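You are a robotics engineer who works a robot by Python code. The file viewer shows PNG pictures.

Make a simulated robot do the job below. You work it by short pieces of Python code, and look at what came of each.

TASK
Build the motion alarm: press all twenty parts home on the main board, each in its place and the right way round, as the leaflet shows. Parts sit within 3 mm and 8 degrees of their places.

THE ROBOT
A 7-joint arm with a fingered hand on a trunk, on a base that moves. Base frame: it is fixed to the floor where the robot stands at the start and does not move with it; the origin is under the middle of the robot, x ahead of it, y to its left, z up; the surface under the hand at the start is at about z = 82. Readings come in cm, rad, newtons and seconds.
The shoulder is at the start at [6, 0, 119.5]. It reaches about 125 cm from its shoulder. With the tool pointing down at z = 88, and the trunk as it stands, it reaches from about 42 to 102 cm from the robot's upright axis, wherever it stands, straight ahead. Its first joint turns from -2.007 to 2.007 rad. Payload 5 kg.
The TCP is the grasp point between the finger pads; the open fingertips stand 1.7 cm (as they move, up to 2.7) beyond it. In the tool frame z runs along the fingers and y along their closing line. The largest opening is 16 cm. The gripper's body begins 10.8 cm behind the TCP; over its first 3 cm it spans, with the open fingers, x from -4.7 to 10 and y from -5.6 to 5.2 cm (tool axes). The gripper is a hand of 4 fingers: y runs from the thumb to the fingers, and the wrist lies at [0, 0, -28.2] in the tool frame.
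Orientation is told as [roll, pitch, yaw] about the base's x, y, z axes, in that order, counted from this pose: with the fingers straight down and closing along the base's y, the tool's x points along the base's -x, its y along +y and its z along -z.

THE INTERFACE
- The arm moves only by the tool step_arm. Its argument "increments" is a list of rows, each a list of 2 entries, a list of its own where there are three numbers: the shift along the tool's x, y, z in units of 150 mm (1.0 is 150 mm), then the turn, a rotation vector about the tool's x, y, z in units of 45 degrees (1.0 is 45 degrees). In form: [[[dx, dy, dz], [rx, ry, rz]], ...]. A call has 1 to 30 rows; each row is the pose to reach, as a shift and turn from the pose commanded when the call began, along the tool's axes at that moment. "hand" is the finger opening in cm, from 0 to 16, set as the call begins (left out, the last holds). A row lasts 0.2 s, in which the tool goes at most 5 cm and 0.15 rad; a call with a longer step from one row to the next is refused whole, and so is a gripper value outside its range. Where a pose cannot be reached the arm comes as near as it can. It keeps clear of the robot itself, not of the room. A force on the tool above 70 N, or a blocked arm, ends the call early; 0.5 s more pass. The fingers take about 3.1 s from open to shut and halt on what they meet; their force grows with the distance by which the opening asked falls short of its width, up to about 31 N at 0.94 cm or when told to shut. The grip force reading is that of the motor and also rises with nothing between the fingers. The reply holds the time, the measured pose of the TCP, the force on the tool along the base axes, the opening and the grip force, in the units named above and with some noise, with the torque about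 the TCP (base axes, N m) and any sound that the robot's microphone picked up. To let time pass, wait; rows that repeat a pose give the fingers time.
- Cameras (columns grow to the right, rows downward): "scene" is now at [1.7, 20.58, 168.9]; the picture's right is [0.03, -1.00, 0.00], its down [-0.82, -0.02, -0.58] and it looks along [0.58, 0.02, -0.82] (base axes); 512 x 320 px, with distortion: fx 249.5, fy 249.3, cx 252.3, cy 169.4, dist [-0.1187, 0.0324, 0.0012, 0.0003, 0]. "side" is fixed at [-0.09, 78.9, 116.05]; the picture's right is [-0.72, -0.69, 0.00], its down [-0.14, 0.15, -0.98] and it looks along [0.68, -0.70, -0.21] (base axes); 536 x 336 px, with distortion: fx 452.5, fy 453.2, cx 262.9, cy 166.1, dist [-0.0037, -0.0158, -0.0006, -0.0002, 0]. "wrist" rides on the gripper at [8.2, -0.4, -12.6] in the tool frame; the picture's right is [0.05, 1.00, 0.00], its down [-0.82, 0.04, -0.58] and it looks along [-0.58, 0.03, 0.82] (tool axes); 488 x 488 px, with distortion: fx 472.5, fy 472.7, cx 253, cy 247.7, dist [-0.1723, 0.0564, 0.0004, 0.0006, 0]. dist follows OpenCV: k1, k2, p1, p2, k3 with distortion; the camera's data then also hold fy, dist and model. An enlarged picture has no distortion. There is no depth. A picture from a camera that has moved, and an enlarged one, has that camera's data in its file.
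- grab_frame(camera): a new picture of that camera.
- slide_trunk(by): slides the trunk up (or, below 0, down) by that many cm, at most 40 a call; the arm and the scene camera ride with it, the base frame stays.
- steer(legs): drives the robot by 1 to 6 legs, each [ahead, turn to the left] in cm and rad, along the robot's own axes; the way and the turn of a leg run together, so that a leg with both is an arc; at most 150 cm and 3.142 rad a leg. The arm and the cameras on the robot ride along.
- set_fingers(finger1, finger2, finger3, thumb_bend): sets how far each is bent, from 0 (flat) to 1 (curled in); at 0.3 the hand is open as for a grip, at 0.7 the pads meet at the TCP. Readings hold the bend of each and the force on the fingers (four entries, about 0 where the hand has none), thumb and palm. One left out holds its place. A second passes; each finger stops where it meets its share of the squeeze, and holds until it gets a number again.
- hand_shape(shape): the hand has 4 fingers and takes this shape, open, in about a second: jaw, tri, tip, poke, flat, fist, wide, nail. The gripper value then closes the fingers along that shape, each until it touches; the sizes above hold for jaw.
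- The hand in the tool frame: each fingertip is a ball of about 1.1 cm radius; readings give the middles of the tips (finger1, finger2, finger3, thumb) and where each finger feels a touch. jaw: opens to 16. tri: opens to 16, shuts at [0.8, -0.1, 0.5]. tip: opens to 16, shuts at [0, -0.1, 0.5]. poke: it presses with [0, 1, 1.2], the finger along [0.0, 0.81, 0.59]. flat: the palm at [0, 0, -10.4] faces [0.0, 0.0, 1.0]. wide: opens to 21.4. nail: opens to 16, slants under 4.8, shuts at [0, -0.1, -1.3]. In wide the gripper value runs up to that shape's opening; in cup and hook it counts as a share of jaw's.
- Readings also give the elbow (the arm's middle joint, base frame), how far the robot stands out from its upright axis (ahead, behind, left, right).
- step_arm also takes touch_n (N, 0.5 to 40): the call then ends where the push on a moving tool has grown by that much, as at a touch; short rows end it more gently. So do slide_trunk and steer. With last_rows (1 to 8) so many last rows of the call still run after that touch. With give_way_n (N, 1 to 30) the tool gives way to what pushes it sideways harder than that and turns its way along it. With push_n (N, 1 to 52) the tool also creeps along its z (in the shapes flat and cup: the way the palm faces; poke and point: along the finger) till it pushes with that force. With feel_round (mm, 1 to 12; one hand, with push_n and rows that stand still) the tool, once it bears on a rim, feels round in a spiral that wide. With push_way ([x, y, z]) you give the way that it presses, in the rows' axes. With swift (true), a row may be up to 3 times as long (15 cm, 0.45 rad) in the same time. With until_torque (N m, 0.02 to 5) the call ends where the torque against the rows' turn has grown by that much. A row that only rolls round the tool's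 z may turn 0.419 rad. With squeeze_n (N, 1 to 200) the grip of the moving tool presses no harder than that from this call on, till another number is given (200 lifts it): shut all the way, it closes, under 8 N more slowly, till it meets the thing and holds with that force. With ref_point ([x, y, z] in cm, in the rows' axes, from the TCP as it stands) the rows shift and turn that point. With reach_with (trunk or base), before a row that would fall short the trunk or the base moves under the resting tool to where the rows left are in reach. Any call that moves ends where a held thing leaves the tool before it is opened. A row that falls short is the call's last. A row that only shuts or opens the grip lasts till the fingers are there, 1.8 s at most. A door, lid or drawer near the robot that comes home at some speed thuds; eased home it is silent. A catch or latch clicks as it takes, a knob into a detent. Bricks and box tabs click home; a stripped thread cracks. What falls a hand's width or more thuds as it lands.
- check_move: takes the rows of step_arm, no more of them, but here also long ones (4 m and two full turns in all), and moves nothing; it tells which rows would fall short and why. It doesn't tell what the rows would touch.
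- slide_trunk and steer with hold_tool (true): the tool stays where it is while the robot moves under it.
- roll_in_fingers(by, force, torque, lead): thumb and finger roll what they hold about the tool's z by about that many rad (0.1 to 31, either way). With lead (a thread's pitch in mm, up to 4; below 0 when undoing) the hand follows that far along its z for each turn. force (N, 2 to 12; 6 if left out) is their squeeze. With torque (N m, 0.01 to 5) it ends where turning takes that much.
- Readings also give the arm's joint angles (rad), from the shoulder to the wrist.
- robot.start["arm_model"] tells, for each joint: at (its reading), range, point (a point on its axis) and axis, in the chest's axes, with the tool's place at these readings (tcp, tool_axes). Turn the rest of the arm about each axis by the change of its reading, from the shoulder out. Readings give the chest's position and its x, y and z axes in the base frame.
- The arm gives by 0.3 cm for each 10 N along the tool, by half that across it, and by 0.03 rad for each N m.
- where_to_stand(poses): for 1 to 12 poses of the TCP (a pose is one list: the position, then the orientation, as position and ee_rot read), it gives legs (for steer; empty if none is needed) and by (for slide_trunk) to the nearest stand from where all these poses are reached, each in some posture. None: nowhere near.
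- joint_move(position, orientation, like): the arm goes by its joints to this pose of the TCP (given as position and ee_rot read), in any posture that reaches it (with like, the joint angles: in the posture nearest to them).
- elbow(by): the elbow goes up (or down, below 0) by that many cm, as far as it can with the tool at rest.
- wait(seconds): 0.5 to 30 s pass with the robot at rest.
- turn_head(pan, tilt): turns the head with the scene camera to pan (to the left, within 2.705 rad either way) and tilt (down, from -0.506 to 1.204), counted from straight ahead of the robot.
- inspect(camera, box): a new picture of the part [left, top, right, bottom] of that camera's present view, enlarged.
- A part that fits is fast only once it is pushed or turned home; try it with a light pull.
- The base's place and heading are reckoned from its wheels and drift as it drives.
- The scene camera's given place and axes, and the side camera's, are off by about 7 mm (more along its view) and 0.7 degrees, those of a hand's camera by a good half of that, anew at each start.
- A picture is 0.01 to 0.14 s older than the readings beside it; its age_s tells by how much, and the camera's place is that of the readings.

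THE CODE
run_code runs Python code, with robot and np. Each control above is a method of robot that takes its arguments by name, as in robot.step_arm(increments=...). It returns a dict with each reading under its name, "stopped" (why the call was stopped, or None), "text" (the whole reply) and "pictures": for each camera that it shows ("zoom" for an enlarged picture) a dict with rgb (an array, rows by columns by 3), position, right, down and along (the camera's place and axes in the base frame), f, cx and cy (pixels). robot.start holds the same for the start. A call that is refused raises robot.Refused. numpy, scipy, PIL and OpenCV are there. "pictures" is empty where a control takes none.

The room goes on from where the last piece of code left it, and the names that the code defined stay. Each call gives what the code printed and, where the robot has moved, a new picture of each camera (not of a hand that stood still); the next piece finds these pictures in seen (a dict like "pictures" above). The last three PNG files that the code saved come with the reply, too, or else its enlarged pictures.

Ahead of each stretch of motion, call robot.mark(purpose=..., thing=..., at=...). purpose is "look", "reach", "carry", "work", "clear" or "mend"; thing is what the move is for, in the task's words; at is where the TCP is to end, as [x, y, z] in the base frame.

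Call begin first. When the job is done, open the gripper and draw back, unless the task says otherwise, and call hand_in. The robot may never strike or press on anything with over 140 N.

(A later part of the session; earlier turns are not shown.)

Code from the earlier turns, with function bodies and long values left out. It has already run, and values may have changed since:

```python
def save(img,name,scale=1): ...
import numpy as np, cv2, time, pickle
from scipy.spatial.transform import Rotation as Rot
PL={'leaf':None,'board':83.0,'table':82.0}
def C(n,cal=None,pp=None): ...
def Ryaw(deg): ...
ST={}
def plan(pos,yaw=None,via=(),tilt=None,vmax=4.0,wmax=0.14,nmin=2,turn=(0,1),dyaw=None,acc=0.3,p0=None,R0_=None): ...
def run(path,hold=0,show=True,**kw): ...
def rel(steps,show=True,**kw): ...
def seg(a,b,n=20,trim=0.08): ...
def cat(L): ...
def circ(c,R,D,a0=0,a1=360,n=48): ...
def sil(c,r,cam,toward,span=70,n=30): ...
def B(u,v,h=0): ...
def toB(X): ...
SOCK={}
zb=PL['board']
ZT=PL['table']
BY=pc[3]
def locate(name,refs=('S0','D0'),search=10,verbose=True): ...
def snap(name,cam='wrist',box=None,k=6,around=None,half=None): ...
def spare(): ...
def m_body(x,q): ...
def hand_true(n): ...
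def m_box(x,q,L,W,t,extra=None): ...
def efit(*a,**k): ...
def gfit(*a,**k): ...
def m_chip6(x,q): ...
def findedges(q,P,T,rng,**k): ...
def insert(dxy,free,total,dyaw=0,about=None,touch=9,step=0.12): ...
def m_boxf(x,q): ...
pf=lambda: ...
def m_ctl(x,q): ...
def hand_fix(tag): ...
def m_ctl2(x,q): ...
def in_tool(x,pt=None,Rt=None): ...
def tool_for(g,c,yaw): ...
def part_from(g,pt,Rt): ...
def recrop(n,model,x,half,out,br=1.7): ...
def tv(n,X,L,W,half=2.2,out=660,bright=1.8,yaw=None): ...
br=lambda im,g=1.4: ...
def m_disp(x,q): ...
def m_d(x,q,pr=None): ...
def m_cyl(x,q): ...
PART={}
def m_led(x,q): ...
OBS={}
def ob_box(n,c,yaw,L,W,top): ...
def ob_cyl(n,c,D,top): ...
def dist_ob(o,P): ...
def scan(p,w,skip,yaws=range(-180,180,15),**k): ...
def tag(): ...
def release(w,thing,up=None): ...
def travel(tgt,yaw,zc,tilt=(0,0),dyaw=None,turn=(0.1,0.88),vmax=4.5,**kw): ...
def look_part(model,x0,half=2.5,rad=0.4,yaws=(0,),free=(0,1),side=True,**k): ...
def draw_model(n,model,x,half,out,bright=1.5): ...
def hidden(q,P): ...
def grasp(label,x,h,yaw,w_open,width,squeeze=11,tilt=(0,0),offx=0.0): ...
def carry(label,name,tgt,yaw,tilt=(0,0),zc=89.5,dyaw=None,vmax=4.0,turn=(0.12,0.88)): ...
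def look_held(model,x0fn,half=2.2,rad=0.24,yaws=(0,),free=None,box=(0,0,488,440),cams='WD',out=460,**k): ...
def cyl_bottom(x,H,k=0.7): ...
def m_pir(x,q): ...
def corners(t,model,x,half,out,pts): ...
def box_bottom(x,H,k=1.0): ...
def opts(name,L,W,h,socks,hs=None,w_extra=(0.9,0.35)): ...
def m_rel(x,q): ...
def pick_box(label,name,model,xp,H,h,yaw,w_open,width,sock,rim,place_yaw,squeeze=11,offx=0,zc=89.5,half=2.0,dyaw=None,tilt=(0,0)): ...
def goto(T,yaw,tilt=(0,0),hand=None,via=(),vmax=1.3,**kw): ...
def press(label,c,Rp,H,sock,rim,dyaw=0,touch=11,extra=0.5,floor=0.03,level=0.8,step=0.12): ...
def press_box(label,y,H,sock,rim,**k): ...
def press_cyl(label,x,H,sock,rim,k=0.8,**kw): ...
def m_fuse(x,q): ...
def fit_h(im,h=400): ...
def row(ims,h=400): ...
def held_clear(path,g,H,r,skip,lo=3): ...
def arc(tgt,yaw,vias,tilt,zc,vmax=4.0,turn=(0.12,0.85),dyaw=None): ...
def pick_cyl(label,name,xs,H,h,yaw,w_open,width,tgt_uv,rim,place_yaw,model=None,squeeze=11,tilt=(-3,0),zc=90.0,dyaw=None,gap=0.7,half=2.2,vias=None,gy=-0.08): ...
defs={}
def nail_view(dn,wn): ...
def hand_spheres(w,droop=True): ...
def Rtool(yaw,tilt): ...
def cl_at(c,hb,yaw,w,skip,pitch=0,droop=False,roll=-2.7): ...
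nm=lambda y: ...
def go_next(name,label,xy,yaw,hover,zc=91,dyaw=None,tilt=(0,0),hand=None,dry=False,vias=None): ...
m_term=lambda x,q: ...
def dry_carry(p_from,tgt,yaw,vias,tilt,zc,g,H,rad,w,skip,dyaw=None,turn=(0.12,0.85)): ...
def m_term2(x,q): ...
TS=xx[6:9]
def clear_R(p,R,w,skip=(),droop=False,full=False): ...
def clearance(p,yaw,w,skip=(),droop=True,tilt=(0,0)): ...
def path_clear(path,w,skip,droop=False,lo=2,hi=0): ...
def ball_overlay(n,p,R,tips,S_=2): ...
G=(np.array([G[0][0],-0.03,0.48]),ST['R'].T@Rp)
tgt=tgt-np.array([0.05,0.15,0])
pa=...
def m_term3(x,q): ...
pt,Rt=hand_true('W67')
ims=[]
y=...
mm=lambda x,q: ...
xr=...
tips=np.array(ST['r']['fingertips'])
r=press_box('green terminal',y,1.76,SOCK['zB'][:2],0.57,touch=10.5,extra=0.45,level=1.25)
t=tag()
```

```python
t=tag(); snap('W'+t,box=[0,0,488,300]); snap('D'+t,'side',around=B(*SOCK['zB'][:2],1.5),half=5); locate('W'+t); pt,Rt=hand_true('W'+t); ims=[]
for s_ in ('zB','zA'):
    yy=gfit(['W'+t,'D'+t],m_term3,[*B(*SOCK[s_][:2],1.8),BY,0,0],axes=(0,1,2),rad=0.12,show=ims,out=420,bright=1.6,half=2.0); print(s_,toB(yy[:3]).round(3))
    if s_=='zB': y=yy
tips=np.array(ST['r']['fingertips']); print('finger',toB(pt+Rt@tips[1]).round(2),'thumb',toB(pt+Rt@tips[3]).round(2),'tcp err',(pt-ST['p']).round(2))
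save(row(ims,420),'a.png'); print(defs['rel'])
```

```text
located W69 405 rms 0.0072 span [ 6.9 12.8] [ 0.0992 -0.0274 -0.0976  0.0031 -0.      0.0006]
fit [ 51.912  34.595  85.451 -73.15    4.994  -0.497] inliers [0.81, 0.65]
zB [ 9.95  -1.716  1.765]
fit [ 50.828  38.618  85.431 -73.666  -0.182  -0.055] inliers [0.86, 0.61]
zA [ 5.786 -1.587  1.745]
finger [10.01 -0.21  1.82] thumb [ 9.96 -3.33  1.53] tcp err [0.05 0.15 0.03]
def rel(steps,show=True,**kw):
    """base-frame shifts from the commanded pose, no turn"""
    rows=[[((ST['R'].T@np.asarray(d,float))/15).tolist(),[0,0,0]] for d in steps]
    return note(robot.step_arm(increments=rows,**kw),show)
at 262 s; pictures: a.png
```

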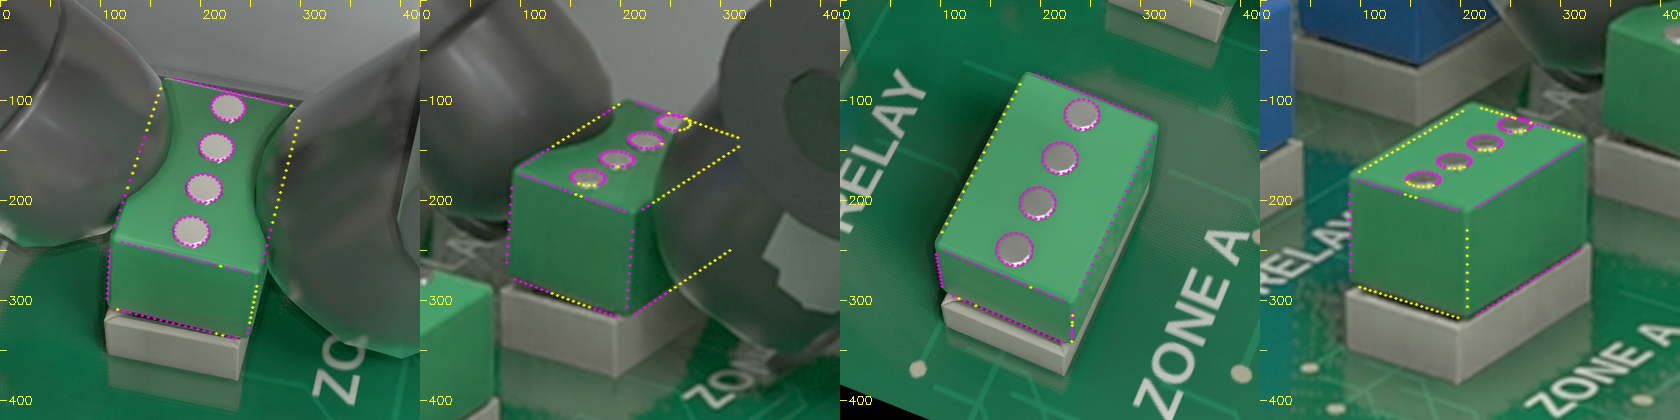

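```python
errB=pt-ST['p']
robot.mark(purpose='clear',thing='green terminal',at=(ST['p']+[0,0,0.3]).tolist())
r=rel([[0,0,0.25],[0,0,0.3]],hand=1.8,squeeze_n=200)
if max(r['finger forces'][4],0)>2: r=rel([[0,0,0]])
R_=Rtool(BY,(-1.5,-4)); T=B(*SOCK['zB'][:2],1.75+1.25)-R_@[0,-0.1,0.5]-errB
robot.mark(purpose='reach',thing='green terminal',at=T.tolist())
r=goto(T,BY,tilt=(-1.5,-4),via=[[*ST['p'][:2],T[2]-0.3]])
t=tag(); snap('D'+t,'side',around=B(*SOCK['zB'][:2],1.5),half=4); save(C('D'+t)['rgb'],'a.png')
```

```text
t 262.5 p [51.87, 34.48, 85.82] rpy [  6.82  -6.42 -73.34] F [-2.4, -1.0, 2.6] T [0.02, -0.06, -0.03] w 1.62 g 0.1 ff [0.0, 4.6, 0.0, 0.1, 1.1, 0.0] tips [0.01, 1.55, 0.35] [0.04, -2.01, 0.4] stop None {'touch': [None, [0.14, 2.32, 0.48], None, [0.04, -0.79, 0.41]], "joints allow a turn about the tool's z of": [3.665, -4.363]}
t 263.8 p [52.11, 34.43, 86.89] rpy [  1.55  -4.01 -73.28] F [0.5, -0.2, -0.7] T [0.01, 0.01, 0.0] w 1.81 g 0.1 ff [0.1, 0.1, 0.0, 0.0, 0.0, 0.0] tips [0.0, 1.94, 0.59] [-0.02, -2.03, 0.38] stop None {"joints allow a turn about the tool's z of": [3.665, -4.363]}
at 264 s; pictures: scene, wrist, side, a.png
```

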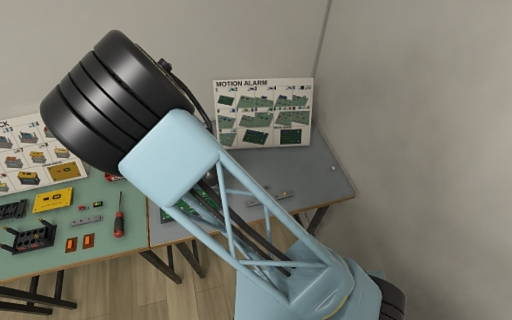

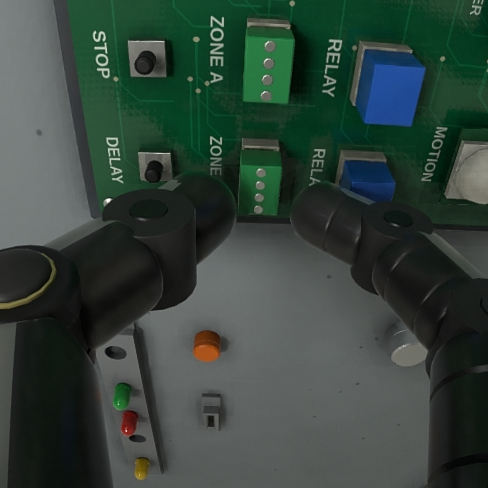

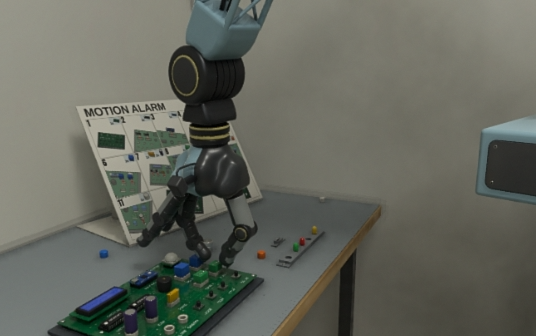

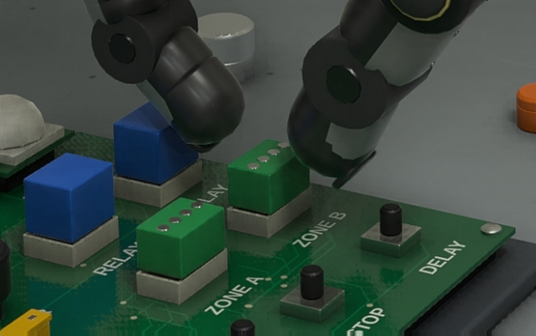

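```python
t=tag(); snap('W'+t,box=[0,0,488,300]); snap('D'+t,'side',around=B(*SOCK['zB'][:2],1.5),half=5); locate('W'+t); pt,Rt=hand_true('W'+t); ims=[]
y=gfit(['W'+t,'D'+t],m_term3,[*B(*SOCK['zB'][:2],1.8),BY,0,0],axes=(0,1,2),rad=0.12,show=ims,out=420,bright=1.6,half=2.0); print(toB(y[:3]).round(3))
mid=pt+Rt@np.array([0,-0.1,0.5]); print('mid',toB(mid).round(2)); d=B(*SOCK['zB'][:2])-mid; d[2]=0
robot.mark(purpose='work',thing='green terminal',at=(ST['p']+d-[0,0,0.4]).tolist())
r=rel([d+[0,0,0.05],d+[0,0,0.05]]+[d-[0,0,z_] for z_ in np.arange(0.1,0.95,0.12)],hand=0.5,touch_n=13)
print(r.get('heard'))
```

```text
located W71 450 rms 0.007 span [ 7.3 13.4] [ 0.1248 -0.0109 -0.1999  0.0015  0.0008 -0.0009]
fit [ 52.04   34.602  85.433 -73.552   0.496  -0.138] inliers [0.82, 0.62]
[ 9.981 -1.591  1.747]
mid [10.04 -1.53  2.84]
t 266.4 p [52.2, 34.38, 86.56] rpy [  1.55  -4.01 -73.28] F [-1.1, -1.4, 11.4] T [-0.03, 0.04, -0.01] w 0.55 g 0.0 ff [0.0, 2.9, 0.0, 0.0, 6.8, 0.1] tips [-0.02, 1.28, 0.61] [-0.04, -1.53, 0.45] stop None {'touch': [None, [0.04, 0.58, 1.2], None, [0.02, -0.81, 1.11]], "joints allow a turn about the tool's z of": [3.665, -4.363], 'heard': 'snap'}
snap
at 266 s; pictures: scene, wrist, side, 2507_zoom.png, 2509_zoom.png, 2510_zoom.png
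```

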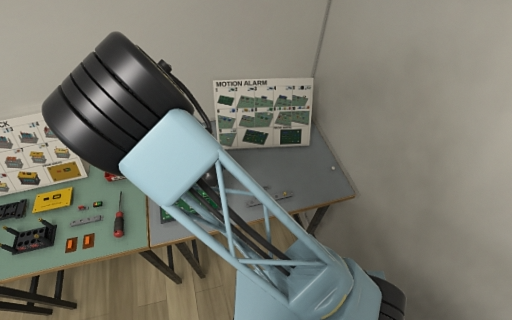

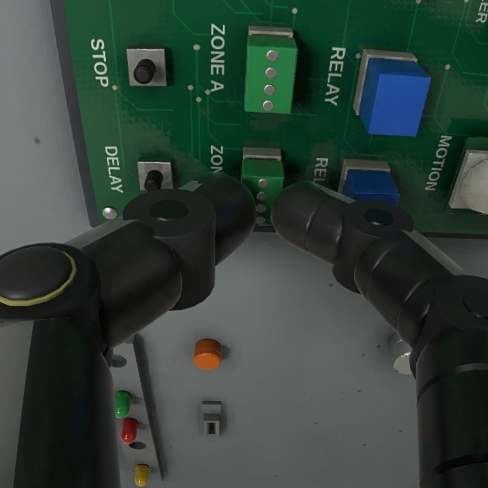

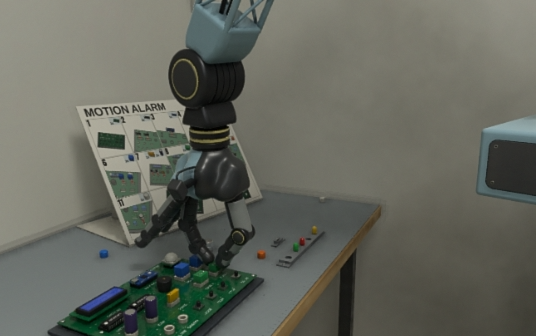

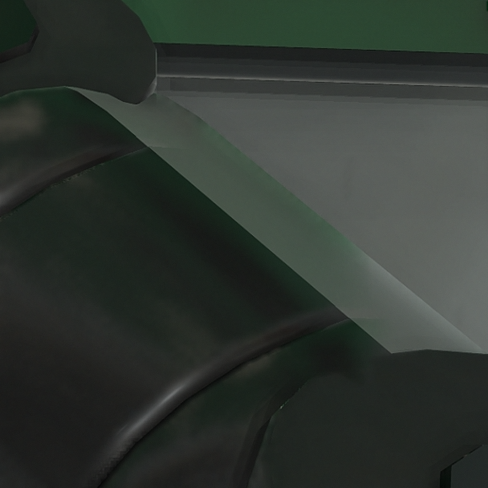

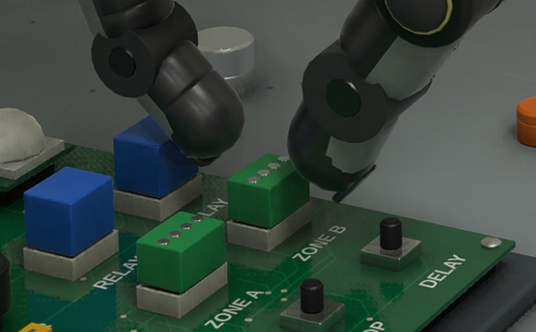

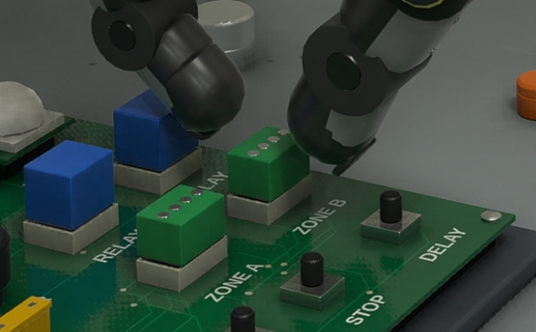

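```python
ob_box('tB',B(*SOCK['zB'][:2]),BY,2.0,1.37,zb+1.76)
mr=lambda x,q: m_box(x,q,1.892,1.535,1.486); ims=[]
for t in ('67','69','71'):
    xr=gfit(['W'+t,'D'+t],mr,[*B(10.18,2.225,2.103),BY,0,0],axes=(0,1,2),rad=0.06,free=[0,1,2,3,4,5],show=ims,out=300,bright=1.6,half=1.8); print(t,toB(xr[:3]).round(3))
save(row(ims,300),'a.png')
print({k:PART[k].round(2).tolist() for k in ('green','red','yellow')}, OBS['rack'])
import itertools
LS={'green':'ledG','yellow':'ledY','red':'ledR'}
for n in LS: print('pick',n,[(yw,cl_at(PART[n],ZT+2.15,yw,1.6,[n],droop=False)[0]) for yw in range(-120,-19,15)])
def best_yaws(s_,hb,w,skip,rng=range(-220,140,5),k=40,pitch=0):
    o=[(cl_at(B(*SOCK[s_][:2]),zb+hb,yw,w,skip,pitch,droop=True),yw) for yw in rng]
    return [(yw,c[0],c[1]) for c,yw in o if c[0]>0.12]
for order in itertools.permutations(LS):
    res=[]
    for n in order:
        b=best_yaws(LS[n],1.75,0.9,['s_'+LS[n]]); res.append((n,[(a,c) for a,c,_ in b][::2])); ob_cyl('tmp'+n,B(*SOCK[LS[n]][:2]),0.95,zb+2.0)
    for n in order: OBS.pop('tmp'+n)
    print(); [print(r_) for r_ in res]
```

```text
fit [ 55.739  35.514  85.789 -72.808   0.532   0.072] inliers [0.59, 0.73]
67 [10.181  2.214  2.102]
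fit [ 55.791  35.472  85.738 -72.744   0.314   1.528] inliers [0.42, 0.52]
69 [10.236  2.251  2.051]
fit [ 55.748  35.512  85.784 -72.908   0.374  -0.042] inliers [0.49, 0.7]
71 [10.185  2.221  2.097]
{'green': [49.67, 17.12, 84.4, 0.92, 0.93, 1.5], 'red': [50.59, 14.06, 84.41, 0.93, 0.9, 1.51], 'yellow': [52.57, 7.52, 84.41, 0.87, 0.93, 1.43]} ('b', array([50.5913987 , 14.06090268]), np.float64(-73.14833999863627), 20, 2.4, np.float64(82.87217578639108))
pick green [(-120, 0.06), (-105, 0.16), (-90, 0.25), (-75, 0.3), (-60, 0.27), (-45, 0.18), (-30, 0.07)]
pick yellow [(-120, 0.05), (-105, 0.16), (-90, 0.26), (-75, 0.3), (-60, 0.27), (-45, 0.19), (-30, 0.07)]
pick red [(-120, 0.06), (-105, 0.16), (-90, 0.25), (-75, 0.3), (-60, 0.27), (-45, 0.18), (-30, 0.07)]

('green', [(-200, 0.22), (-190, 0.15), (-15, 0.35), (-5, 0.35), (5, 0.26), (15, 0.22), (25, 0.23), (35, 0.32), (45, 0.43), (55, 0.55), (65, 0.55), (75, 0.55), (85, 0.55), (95, 0.4)])
('yellow', [(-200, 0.15), (-120, 0.13)])
('red', [(-220, 0.23), (-210, 0.5), (-200, 0.18), (-35, 0.45), (-25, 0.15), (65, 0.32)])

('green', [(-200, 0.22), (-190, 0.15), (-15, 0.35), (-5, 0.35), (5, 0.26), (15, 0.22), (25, 0.23), (35, 0.32), (45, 0.43), (55, 0.55), (65, 0.55), (75, 0.55), (85, 0.55), (95, 0.4)])
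('red', [(-220, 0.23), (-210, 0.55), (-200, 0.55), (-190, 0.43), (-180, 0.21), (-170, 0.23), (-140, 0.37), (-40, 0.37), (-30, 0.55), (-20, 0.34), (-10, 0.16), (50, 0.26), (60, 0.46)])
('yellow', [(-120, 0.13)])

('yellow', [(-200, 0.19), (-190, 0.16), (-120, 0.13), (-10, 0.15), (50, 0.26), (120, 0.13)])
('green', [(-20, 0.15), (60, 0.36), (70, 0.55), (80, 0.55), (90, 0.55), (100, 0.2)])
('red', [(-220, 0.23), (-210, 0.5), (-200, 0.18), (-35, 0.45), (-25, 0.15), (65, 0.32)])

('yellow', [(-200, 0.19), (-190, 0.16), (-120, 0.13), (-10, 0.15), (50, 0.26), (120, 0.13)])
('red', [(-220, 0.23), (-210, 0.5), (-200, 0.18), (-35, 0.45), (-25, 0.15), (65, 0.32)])
('green', [(-20, 0.15), (60, 0.36), (70, 0.55), (80, 0.55), (90, 0.55), (100, 0.2)])

('red', [(-220, 0.23), (-210, 0.55), (-200, 0.55), (-190, 0.43), (-180, 0.21), (-170, 0.23), (-140, 0.37), (-40, 0.37), (-30, 0.55), (-20, 0.34), (-10, 0.16), (50, 0.26), (60, 0.46)])
('green', [(-200, 0.22), (-190, 0.15), (-15, 0.35), (-5, 0.35), (5, 0.26), (15, 0.22), (25, 0.23), (35, 0.32), (45, 0.43), (55, 0.55), (65, 0.55), (75, 0.55), (85, 0.55), (95, 0.4)])
('yellow', [(-120, 0.13)])

('red', [(-220, 0.23), (-210, 0.55), (-200, 0.55), (-190, 0.43), (-180, 0.21), (-170, 0.23), (-140, 0.37), (-40, 0.37), (-30, 0.55), (-20, 0.34), (-10, 0.16), (50, 0.26), (60, 0.46)])
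('yellow', [(-120, 0.13), (120, 0.13)])
('green', [(-20, 0.15), (60, 0.36), (70, 0.55), (80, 0.55), (90, 0.55), (100, 0.2)])
at 266 s; pictures: a.png
```

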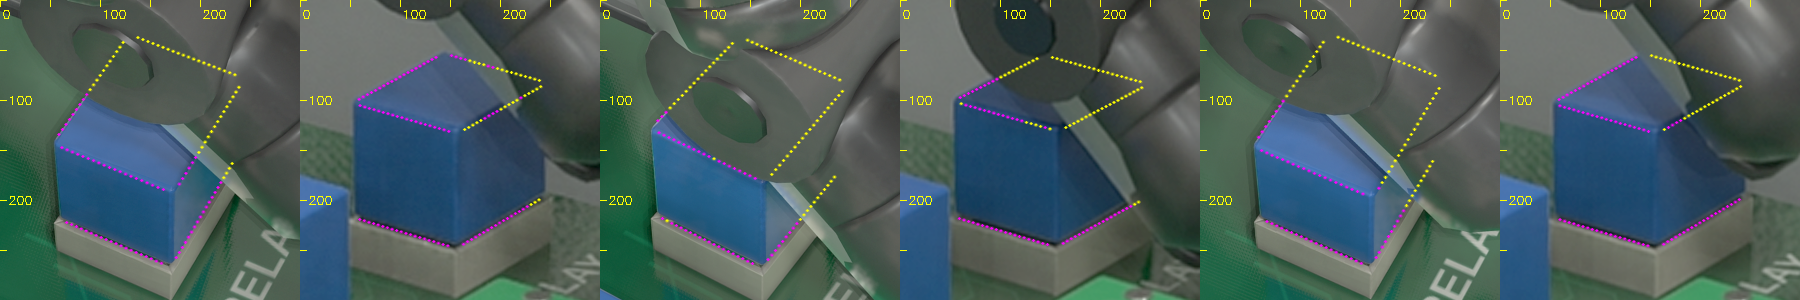

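```python
def cl3(c,hb,yaw,w,skip,pitch=0,droop=True,roll=-2.7):
    R=Rtool(yaw,(roll,pitch)); return clear_R(np.array([c[0],c[1],hb])-R@np.array([0,-0.08,0.5]),R,w,skip,droop,True)[:2]
for yw in (-130,-120,-110,-65,-62,-30,-25,-20,-15,-10,-5,0,10,17,30,40,50,60):
    print(yw,[cl3(B(*SOCK['ledY'][:2]),zb+1.75,yw,0.7,['s_ledY'],pc) for pc in (-12,0,12)])
print(OBS['s_ledY'],OBS['s_arm'],OBS['st_arm'],OBS['mat'],OBS['board'])
```

```text
-130 [[(-0.47, 'snd/s'), (0.18, 'memR/s')], [(-0.04, 'snd/s'), (0.31, 's_ledR/t')], [(-0.17, 'tA/s'), (0.32, 's_ledR/t')]]
-120 [[(-0.21, 'cap1/f'), (-0.21, 'memR/s')], [(0.14, 'cap1/f'), (0.38, 'memR/s')], [(0.43, 'cap1/f'), (0.5, 'board/s')]]
-110 [[(-0.62, 'cap1/f'), (-0.6, 'disp2/s')], [(-0.35, 'cap1/f'), (-0.3, 'snd/s')], [(-0.82, 'snd/s'), (-0.07, 'cap1/f')]]
-65 [[(0.05, 'cap2/f'), (0.25, 'cap1/f')], [(-0.3, 'disp2/s'), (-0.03, 'cap1/f')], [(-0.67, 'disp2/s'), (-0.38, 'cap1/f')]]
-62 [[(-0.08, 'cap2/f'), (0.23, 'disp2/s')], [(-0.34, 'disp2/s'), (0.11, 'cap1/f')], [(-0.71, 'disp2/s'), (-0.36, 'disp/s')]]
-30 [[(-0.15, 'cap2/f'), (0.57, 's_ledG/t')], [(-0.31, 'cap2/f'), (0.56, 'board/t')], [(-0.45, 'cap2/f'), (0.32, 'disp/s')]]
-25 [[(0.06, 'cap2/f'), (0.47, 's_ledG/t')], [(-0.17, 'cap2/f'), (0.47, 's_ledG/t')], [(-0.39, 'cap2/f'), (0.46, 's_ledG/t')]]
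-20 [[(0.31, 'cap2/f'), (0.38, 's_ledG/t')], [(0.02, 'cap2/f'), (0.38, 's_ledG/t')], [(-0.26, 'cap2/f'), (0.37, 's_ledG/t')]]
-15 [[(0.3, 's_ledG/t'), (0.51, 's_ledR/f')], [(0.25, 'cap2/f'), (0.29, 's_ledG/t')], [(-0.07, 'cap2/f'), (0.29, 's_ledG/t')]]
-10 [[(0.23, 's_ledG/t'), (0.44, 's_ledR/f')], [(0.22, 's_ledG/t'), (0.43, 's_ledR/f')], [(0.15, 'cap2/f'), (0.22, 's_ledG/t')]]
-5 [[(0.13, 's_ledG/t'), (0.38, 's_ledR/f')], [(0.16, 's_ledG/t'), (0.37, 's_ledR/f')], [(0.16, 's_ledG/t'), (0.37, 's_ledR/f')]]
0 [[(0.03, 's_ledG/t'), (0.33, 's_ledR/f')], [(0.11, 's_ledG/t'), (0.32, 's_ledR/f')], [(0.11, 's_ledG/t'), (0.3, 's_ledR/f')]]
10 [[(-0.05, 's_ledG/t'), (0.26, 's_ledR/f')], [(0.01, 's_ledG/t'), (0.24, 's_ledR/f')], [(0.05, 's_ledG/t'), (0.24, 's_ledR/f')]]
17 [[(0.0, 's_ledG/t'), (0.24, 's_ledR/f')], [(-0.03, 's_ledG/t'), (0.22, 's_ledR/f')], [(-0.0, 's_ledG/t'), (0.24, 's_ledR/f')]]
30 [[(0.08, 's_ledG/t'), (0.26, 's_ledR/f')], [(0.08, 's_ledG/t'), (0.28, 's_ledR/f')], [(-0.02, 's_ledG/t'), (0.29, 's_ledR/f')]]
40 [[(0.17, 's_ledG/t'), (0.37, 's_ledR/f')], [(0.18, 's_ledG/t'), (0.38, 's_ledR/f')], [(0.16, 's_ledG/t'), (0.38, 's_ledR/f')]]
50 [[(0.31, 's_ledG/t'), (0.51, 's_ledR/f')], [(0.32, 's_ledG/t'), (0.51, 's_ledR/f')], [(0.16, 'cap1/t'), (0.32, 's_ledG/t')]]
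60 [[(0.46, 'cap1/t'), (0.49, 's_ledG/t')], [(0.15, 'cap1/t'), (0.5, 's_ledG/t')], [(-0.19, 'cap1/t'), (0.5, 's_ledG/t')]]
('c', array([43.55892471, 49.57326381]), np.float64(1.2557378192333217), np.float64(84.27640979060399)) ('b', array([45.39655992, 43.45417534]), np.float64(-73.14833999863627), 1.2, 1.2, np.float64(84.00656442448395)) ('c', array([45.39655992, 43.45417534]), 0.55, np.float64(84.68656442448396)) ('b', array([50.7999371 , 44.18470411]), np.float64(-73.14833999863627), 25.9, 18.6, np.float64(83.09217578639108)) ('b', array([50.84779002, 44.19919885]), np.float64(-73.14833999863627), 23.9, 16.8, np.float64(83.68656442448396))
at 266 s; pictures: none, as the robot has not moved
```

```python
ob_cyl('tmpY',B(*SOCK['ledY'][:2]),0.95,zb+2.02)
for s_ in ('ledG','ledR'):
    o=[]
    for yw in range(-130,30,3):
        for pc in (-15,-10,-5,0,10): o.append((min(cl3(B(*SOCK[s_][:2]),zb+1.75,yw,0.7,['s_'+s_],pc)[0][0],cl3(B(*SOCK[s_][:2]),zb+1.85,yw,1.25,['s_'+s_],pc)[0][0]+0.12),yw,pc))
    o.sort(reverse=True); print(s_,[(round(a,2),b,c) for a,b,c in o[:14]]); print(cl3(B(*SOCK[s_][:2]),zb+1.75,o[0][1],0.7,['s_'+s_],o[0][2]))
OBS.pop('tmpY')
o=[]
for yw in range(-25,-5,2):
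    for pc in (-15,-10,-5,0): o.append((min(cl3(B(*SOCK['ledY'][:2]),zb+1.75,yw,0.7,['s_ledY'],pc)[0][0],cl3(B(*SOCK['ledY'][:2]),zb+1.85,yw,1.25,['s_ledY'],pc)[0][0]+0.12),yw,pc))
o.sort(reverse=True); print([(round(a,2),b,c) for a,b,c in o[:10]])
for n in LS: print(n,[(yw,cl3(PART[n],ZT+2.15,yw,1.5,[n],-10,False)[0]) for yw in (-85,-73,-60)])
```

```text
ledG [(0.31, -106, -10), (0.28, -109, -10), (0.27, -112, -15), (0.26, -25, -10), (0.26, -109, -15), (0.25, -28, -15), (0.25, -76, 10), (0.2, -106, -15), (0.2, -112, -10), (0.19, -22, -5), (0.19, -25, -15), (0.19, -106, -5), (0.18, -22, 0), (0.18, -79, 10)]
[(0.31, 'disp/s'), (0.32, 'snd/s')]
ledR [(0.6, -40, -15), (0.58, -40, -10), (0.57, -43, -15), (0.53, -37, -15), (0.52, -37, 0), (0.52, -37, -5), (0.52, -37, -10), (0.5, -40, -5), (0.47, -43, -10), (0.45, -34, -10), (0.45, -34, -15), (0.44, -34, 0), (0.44, -34, -5), (0.43, -46, -15)]
[(0.6, 'board/t'), (0.61, 'tmpY/t')]
[(0.37, -19, -15), (0.33, -17, -10), (0.33, -17, -15), (0.33, -21, -15), (0.31, -19, -10), (0.3, -15, -5), (0.3, -15, -10), (0.3, -15, -15), (0.28, -17, -5), (0.27, -13, -5)]
green [(-85, (0.22, 'rack/t')), (-73, (0.24, 'rack/t')), (-60, (0.21, 'rack/t'))]
yellow [(-85, (0.22, 'rack/t')), (-73, (0.24, 'rack/t')), (-60, (0.22, 'rack/t'))]
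red [(-85, (0.22, 'rack/t')), (-73, (0.24, 'rack/t')), (-60, (0.22, 'rack/t'))]
at 266 s; pictures: none, as the robot has not moved
```

```python
def hover(name,label,X,h,yaw,tilt,zc_,hand=None,vias=None,dyaw=None,turn=(0.1,0.88),dry=False):
    """ball centres h above the table, straight over X"""
    R=Rtool(yaw,tilt); tgt=np.array([X[0],X[1],ZT+h])-R@[0,-0.08,0.5]; p0=ST['p']
    path=plan(tgt,yaw,via=[[p0[0],p0[1],zc_]]+(vias if vias is not None else [[tgt[0],tgt[1],zc_]]),tilt=tilt,dyaw=dyaw,turn=turn,vmax=4.5,wmax=0.145,acc=0.25)
    w=hand or ST['r']['gripper_width']; cs=[clear_R(p_,R_,w,[name]) for p_,R_ in path]; print('rows',len(path),'first',cs[:3],'min',min(cs[3:]))
    if dry: return path
    robot.mark(purpose='reach',thing=label,at=tgt.tolist())
    return run(path,hold=1 if len(path)<30 else 0,**({} if hand is None else {'hand':hand}))
offR=np.array([0.04,-0.33,0])
r=hover('yellow','yellow LED',PART['yellow'][:3]+offR,4.4,-65,(-2.7,-10),89.5,hand=1.7)
xs=look_part(m_led,[*(PART['yellow'][:3]+offR),0.92,1.03,1.5,0,0],half=1.8,free=(0,1,3,4,5))
```

```text
rows 9 first [(0.39, 'relB/f'), (2.31, 'tB/f'), (4.39, 'pir2/s')] min (2.37, 'rack/t')
t 268.6 p [52.52, 7.31, 86.62] rpy [  2.41  -9.91 -65.43] F [0.0, -0.1, 0.0] T [0.0, -0.04, -0.01] w 1.8 g 0.1 ff [0.1, 0.1, 0.0, 0.0, 0.0, 0.1] tips [-0.01, 2.1, 0.68] [-0.03, -2.06, 0.41] stop None {"joints allow a turn about the tool's z of": [4.363, -4.014]}
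fit [52.766  7.112 84.413  1.006  1.1    1.415  0.     0.   ] inliers [0.97]
in tool [0.1  0.05 2.23] vs map [ 0.16 -0.08  0.  ]
at 269 s; pictures: scene, wrist, side, a.png
```

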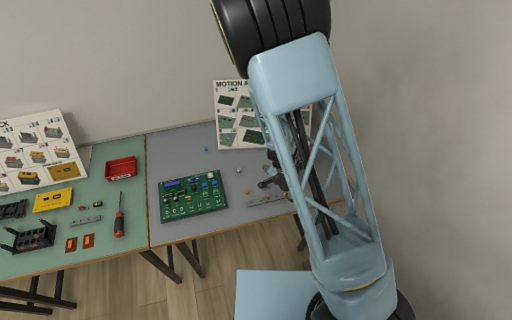

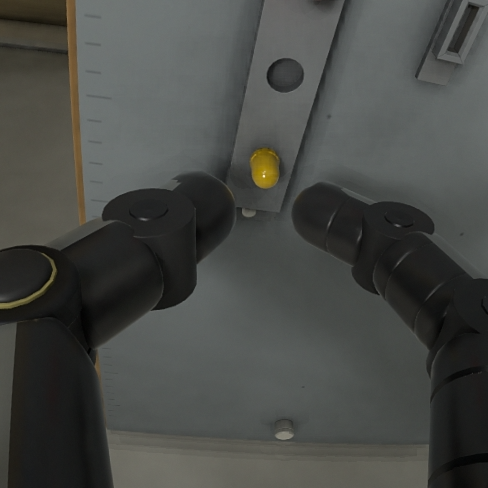

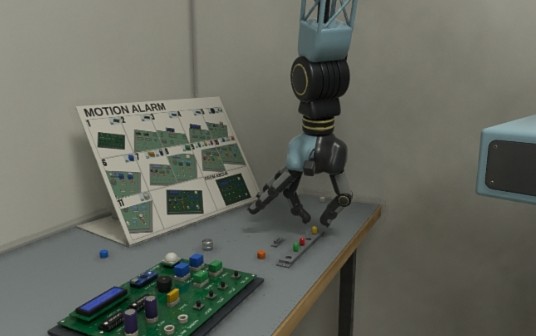

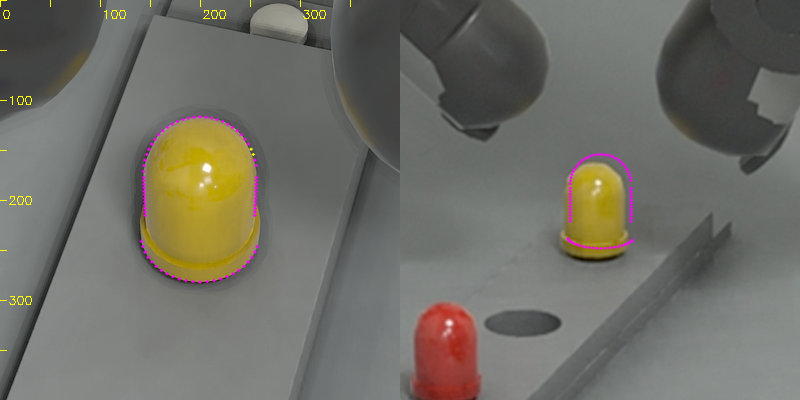

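```python
LD=[1.0,1.1,1.415]
t=tag(); snap('D'+t,'side',around=ST['p']-[0,0,1],half=4.5); snap('W'+t,box=[200,0,380,240]); ims=[]
# true LED place from the side picture (height) and the map
xd=gfit(['D'+t],m_led,[*PART['yellow'][:3],*LD,0,0],axes=(0,2),rad=0.2,free=[0,2],show=ims,out=400,half=1.6); print('side',(xd[:3]-PART['yellow'][:3]).round(3))
xz=gfit(['W'+t],m_led,[*xs[:3],*LD,0,0],rad=0.05,free=[0,1],show=ims,out=400,half=1.6)
err=xd[:3]-xz[:3]; err[2]=0; print(err.round(2))
save(row([ball_overlay('D'+t,ST['p']+err,ST['R'],np.array(ST['r']['fingertips']))]+ims,640),'a.png')
```

```text
fit [52.578  7.518 84.334  1.     1.1    1.415  0.     0.   ] inliers [0.82]
side [ 0.008  0.    -0.078]
fit [52.766  7.111 84.413  1.     1.1    1.415  0.     0.   ] inliers [1.0]
[-0.19  0.41  0.  ]
at 269 s; pictures: none, as the robot has not moved
```

```python
save(ball_overlay('D'+t,ST['p']+err,ST['R'],np.array(ST['r']['fingertips'])),'b.png'); save(row(ims,400),'c.png')
```

```text
at 269 s; pictures: b.png, c.png
```

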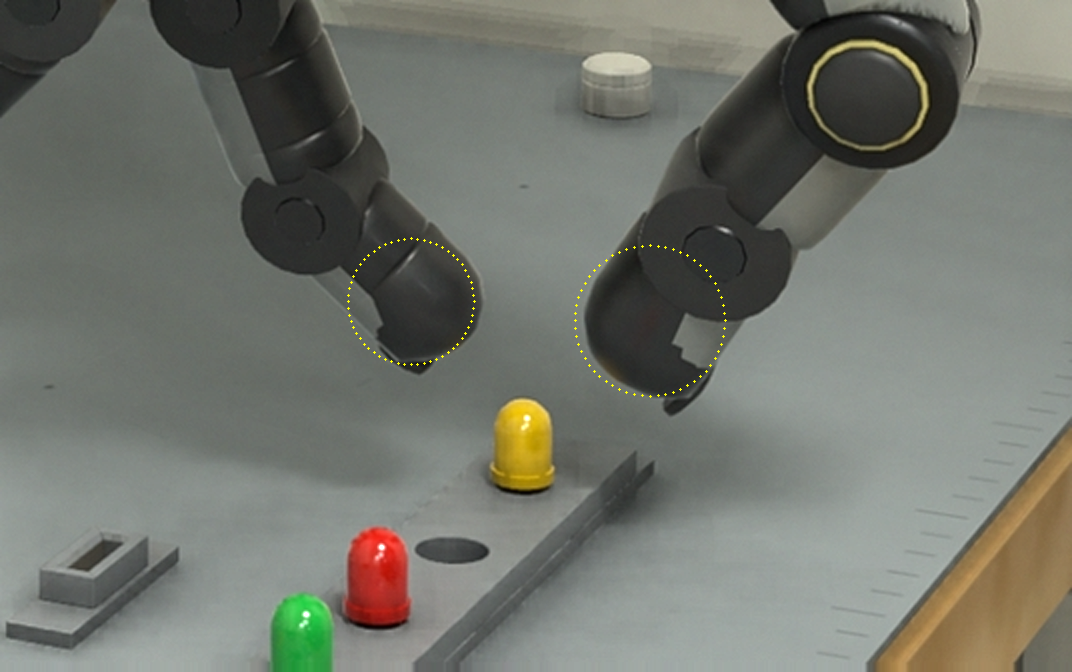

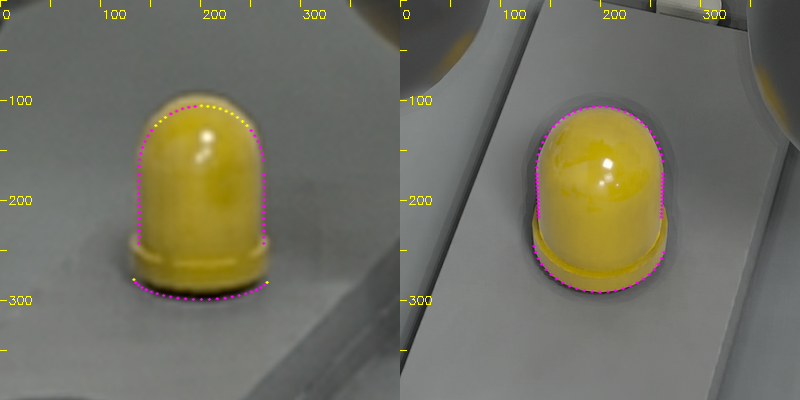

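```python
LD=[1.0,1.1,1.44]
def pinch(label,X,hb,yaw,tilt,squeeze=10,w_open=None,touch=4,tol=0.14):
    R=Rtool(yaw,tilt); T=np.array([X[0],X[1],ZT+hb])-R@[0,-0.06,0.5]
    robot.mark(purpose='reach',thing=label,at=T.tolist())
    kw={} if w_open is None else {'hand':w_open}
    r=goto(T,yaw,tilt=tilt,via=[[T[0],T[1],T[2]+1.2]],touch_n=touch,show=False,**kw); e=(T-ST['p']); print('short by',e.round(2),'in tool',(e@ST['R']).round(2),r['finger forces'],r['stopped'])
    if r['stopped']: return False
    ex=Ryaw(yaw)[:,0]; d=ex*(e@ex)+np.array([0,0,e[2]]); d=d if np.linalg.norm(d)>0.07 else 0*d
    r=rel([d,d] if d.any() else [d],hand=0,squeeze_n=squeeze)
    return min(r['finger forces'][1],r['finger forces'][4])>2
def take_to(label,name,g,H,rad,uv,rim,yaw,tilt,zc_,vias,gap=0.7,dyaw=None,turn=(0.12,0.85),off=(0.03,0.2,0),dry=False):
    R=Rtool(yaw,tilt); tgt=B(*uv,rim+H+gap)-R@g-np.array(off); p0=ST['p']
    pa=plan(tgt,yaw,via=[[p0[0],p0[1],zc_]]+[list(v) for v in vias],tilt=tilt,dyaw=dyaw,turn=turn,vmax=4.0,wmax=0.145,acc=0.25)
    hc=held_clear(pa,g,H,rad,[name,'board','mat','rack'],lo=2); pc=path_clear(pa,max(0.3,ST['r']['gripper_width']),[name],True,lo=2); print('rows',len(pa),'held',hc,'hand',pc,'first',np.round([p_-p0 for p_,_ in pa[:3]],1).tolist())
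    if dry or hc[0]<0.25 or pc[0][0]<0.3: print('not run'); return pa
    robot.mark(purpose='carry',thing=label,at=tgt.tolist()); return run(pa,hold=1 if len(pa)<30 else 0)
ok=pinch('yellow LED',xs,2.1,-65,(-2.7,-10))
if ok:
    g=(xs[:3]-ST['p'])@ST['R']; print('g',g.round(2)); g[1]=-0.06
    r=take_to('yellow LED','yellow',g,2.02,0.55,SOCK['ledY'][:2],0.59,-17,(-2.7,-10),89.3,[B(5,-10,5.8),B(-6.6,-6.5,5.8)])
    if isinstance(r,dict) and not r['stopped']:
        x=look_held(m_led,lambda pt,Rt:[*(pt+Rt@g),*LD,0,0],free=[0,1,2,6,7],half=1.8,rad=0.2); print(SOCK['ledY'])
```

```text
short by [-0.02 -0.05  0.12] in tool [-0.06 -0.03 -0.11] [0.0, 0.1, 0.0, 0.0, 0.1, 0.1] None
t 271.4 p [52.73, 7.31, 84.75] rpy [  2.92 -10.14 -64.97] F [-0.2, -0.4, 0.4] T [-0.01, -0.04, 0.01] w 0.43 g 9.8 ff [0.0, 7.6, 0.0, 0.0, 7.4, 0.0] tips [0.02, 1.26, 0.61] [-0.06, -1.36, 0.41] stop None {'touch': [None, [0.2, 0.52, 0.72], None, [0.22, -0.38, 0.64]], "joints allow a turn about the tool's z of": [4.363, -4.014]}
g [-0.13 -0.07  0.36]
rows 16 held (0.45, 's_ledY', 15) hand ((1.22, 'cap2/f'), 15) first [[-0.0, 0.0, 0.5], [-0.2, 0.7, 1.7], [-0.9, 2.6, 3.0]]
t 275.2 p [43.51, 49.45, 87.35] rpy [  2.69  -9.91 -17.3 ] F [0.3, -0.1, -0.8] T [-0.02, -0.03, -0.01] w 0.42 g 10.7 ff [0.0, 7.8, 0.0, 0.0, 7.7, 0.0] tips [0.02, 1.26, 0.61] [-0.06, -1.36, 0.41] stop None {'touch': [None, [0.15, 0.52, 0.72], None, [0.27, -0.38, 0.61]], "joints allow a turn about the tool's z of": [3.142, -3.665]}
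located W74 543 rms 0.0071 span [19.3 16.2] [ 0.2064 -0.0574 -0.0924  0.0014  0.0004 -0.0005]
fit [43.323 49.702 87.091  1.     1.1    1.44  -1.486 -1.905] inliers [0.4, 0.45]
tag 74 in board [-6.998 -5.556  3.405] in tool [ 0.16 -0.03  0.25] tcp err [-0.07  0.24  0.01]
[-6.80629899 -5.36795688  0.58984537  1.25573782]
at 275 s; pictures: scene, wrist, side, a.png
```

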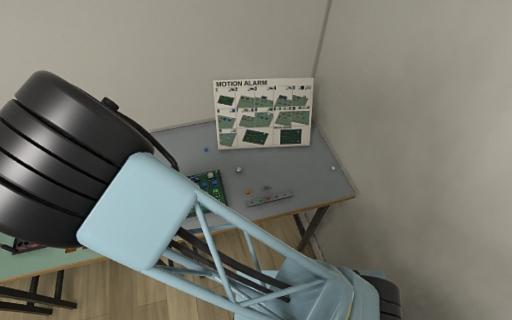

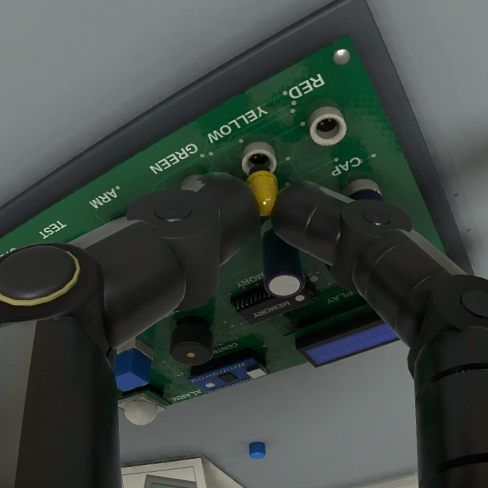

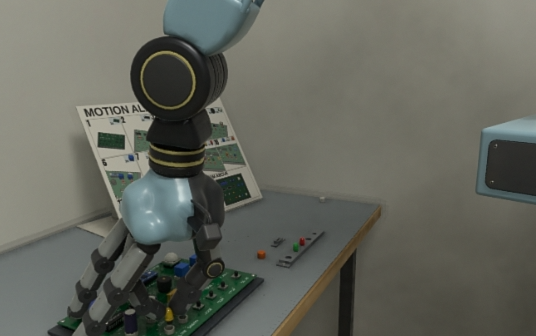

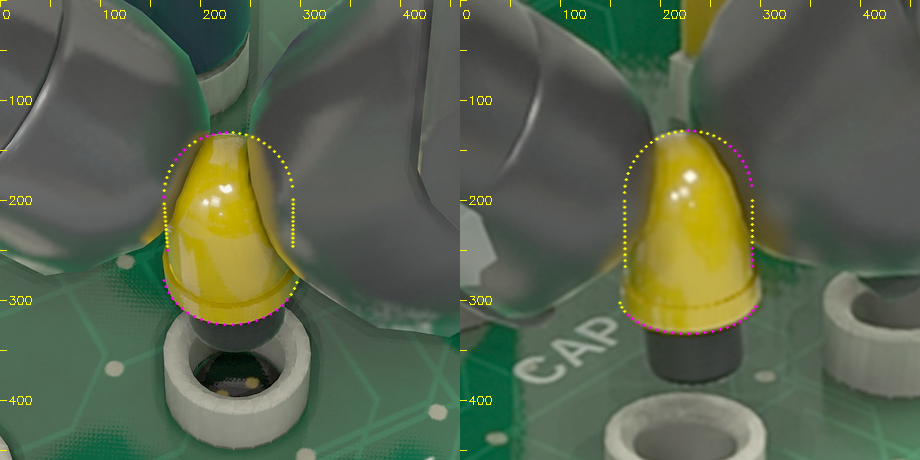

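```python
def m_plug(x,q):
    """x: middle of the flange's underside, tilt x, tilt y, plug diameter, plug length, flange diameter"""
    c=np.array(x[:3]); R=Rot.from_euler('xy',x[3:5],degrees=True).as_matrix(); ax=R[:,2]; pd,pl,fd=(x[5:8] if len(x)>5 else PL)
    d=q['position']-c; h=d-ax*(d@ax); h/=np.linalg.norm(h); s=np.cross(ax,h); Rq=np.stack([h,s,ax],1)
    o=[circ(c,Rq,fd,-80,80,30),circ(c-ax*pl,Rq,pd,-75,75,30)]
    for sg in (1,-1): o.append(seg(c+sg*s*pd/2-ax*(pl-0.25),c+sg*s*pd/2-ax*(pl-0.03),8)); o.append(seg(c+sg*s*fd/2+ax*0.02,c+sg*s*fd/2+ax*0.18,5))
    o.append(sil(c+ax*(1.44-0.5),0.5,q,ax,20,8))
    return cat(o)
ax=Rot.from_euler('xy',x[6:8],degrees=True).as_matrix()[:,2]; c0=x[:3]-ax*1.44; ims=[]
xx=gfit(['W74','D74'],m_plug,[*c0,*x[6:8],0.75,0.52,1.1],axes=(0,1,2),rad=0.06,free=[0,1,2,3,4,5,6,7],show=ims,out=600,bright=1.8,half=1.4)
ax=Rot.from_euler('xy',xx[3:5],degrees=True).as_matrix()[:,2]; print('plug end',toB(xx[:3]-ax*xx[6]).round(3),'by the body fit',toB(cyl_bottom(x,1.44+xx[6],1.0)).round(3))
save(row(ims,600),'a.png')
```

```text
fit [43.343 49.658 85.645 -3.272  2.917  0.772  0.563  1.093] inliers [0.76, 0.77]
plug end [-6.928 -5.587  1.396] by the body fit [-6.929 -5.508  1.403]
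at 275 s; pictures: a.png
```

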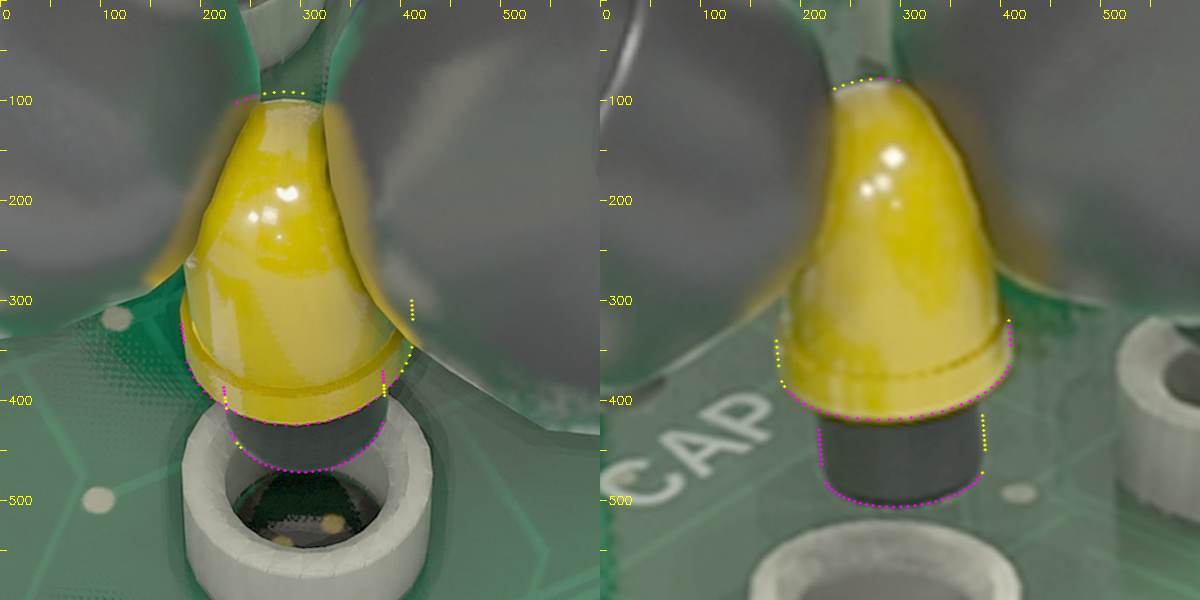

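```python
def press_plug(label,end,tilt_xy,H,sock,rim,**k):
    Rp=Rot.from_euler('xy',tilt_xy,degrees=True).as_matrix(); return press(label,np.asarray(end)+Rp[:,2]*H,Rp,H,sock,rim,**k)
PL=xx[5:8].copy()
r=press_plug('yellow LED',B(-6.928,-5.56,1.398),(-2.4,0.8),2.0,SOCK['ledY'][:2],0.59,touch=11,extra=0.6)
t=tag(); snap('D'+t,'side',around=B(*SOCK['ledY'][:2],1.5),half=3.5); save(C('D'+t)['rgb'],'a.png')
```

```text
shift [ 0.22 -0.06] level [ 1.9 -0.6] free 0.66 to seat 1.37
t 278.7 p [43.68, 49.31, 85.97] rpy [  4.58 -10.03 -17.7 ] F [-0.8, -1.0, 3.5] T [-0.01, -0.03, -0.02] w 0.46 g 9.7 ff [0.1, 9.0, 0.0, 0.0, 10.0, 0.0] tips [0.02, 1.26, 0.61] [-0.06, -1.36, 0.41] stop stopped in row 14: the force on the tool changed by as much as was asked; the commanded pose now lies on the row's line, as far along as the tool got {'touch': [None, [0.13, 0.55, 0.74], None, [0.3, -0.42, 0.62]], "joints allow a turn about the tool's z of": [3.84, -3.665], 'heard': 'snap', 'stopped in row 14': "the force on the tool changed by as much as was asked; the commanded pose now lies on the row's line, as far along as the tool got"}
sank 1.38 heard snap
at 279 s; pictures: scene, wrist, side, a.png
```

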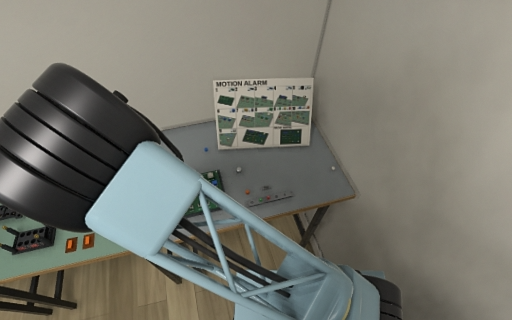

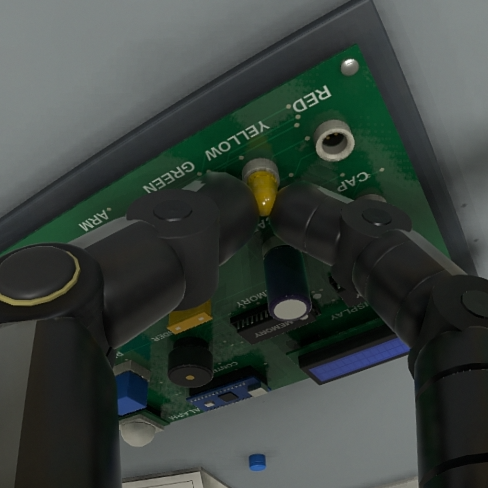

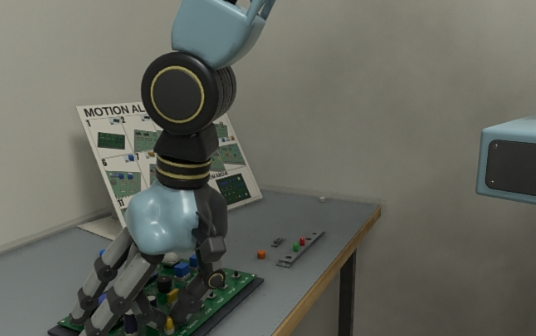

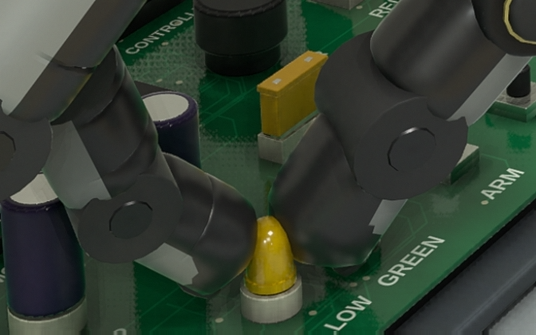

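```python
release(1.35,'yellow LED')
ob_cyl('yellow',B(*SOCK['ledY'][:2]),1.0,zb+2.04)
r=hover('green','green LED',PART['green'][:3]+np.array([0.1,-0.3,0]),4.4,-65,(-2.7,-10),90.3,vias=[list(B(-4,-7,6.6)),[49.2,18.5,89.5]])
xs=look_part(m_led,[*(PART['green'][:3]+np.array([0.1,-0.3,0])),1.0,1.1,1.415,0,0],half=1.8,free=(0,1))
```

```text
still touching [0.0, 0.0, 0.1, 0.0, 1.9, 0.0] 1.35
released 280.3 [43.65, 49.39, 86.05] [0.0, 0.0, 0.1, 0.0, 2.2, 0.1] 1.4 None
Traceback (most recent call last):
  File "code155", line 3, in <module>
    r=hover('green','green LED',PART['green'][:3]+np.array([0.1,-0.3,0]),4.4,-65,(-2.7,-10),90.3,vias=[list(B(-4,-7,6.6)),[49.2,18.5,89.5]])
  File "code149", line 5, in hover
    w=hand or ST['r']['gripper_width']; cs=[clear_R(p_,R_,w,[name]) for p_,R_ in path]; print('rows',len(path),'first',cs[:3],'min',min(cs[3:]))
                                            ~~~~~~~^^^^^^^^^^^^^^^^
  File "code134", line 6, in clear_R
    O,a,b,n=plane_frame('leaf'); l=P-O; la_,lb_,ln_=l@a,l@b,l@n
            ~~~~~~~~~~~^^^^^^^^
IndexError: only integers, slices (`:`), ellipsis (`...`), numpy.newaxis (`None`) and integer or boolean arrays are valid indices
at 280 s; pictures: scene, wrist, side
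```

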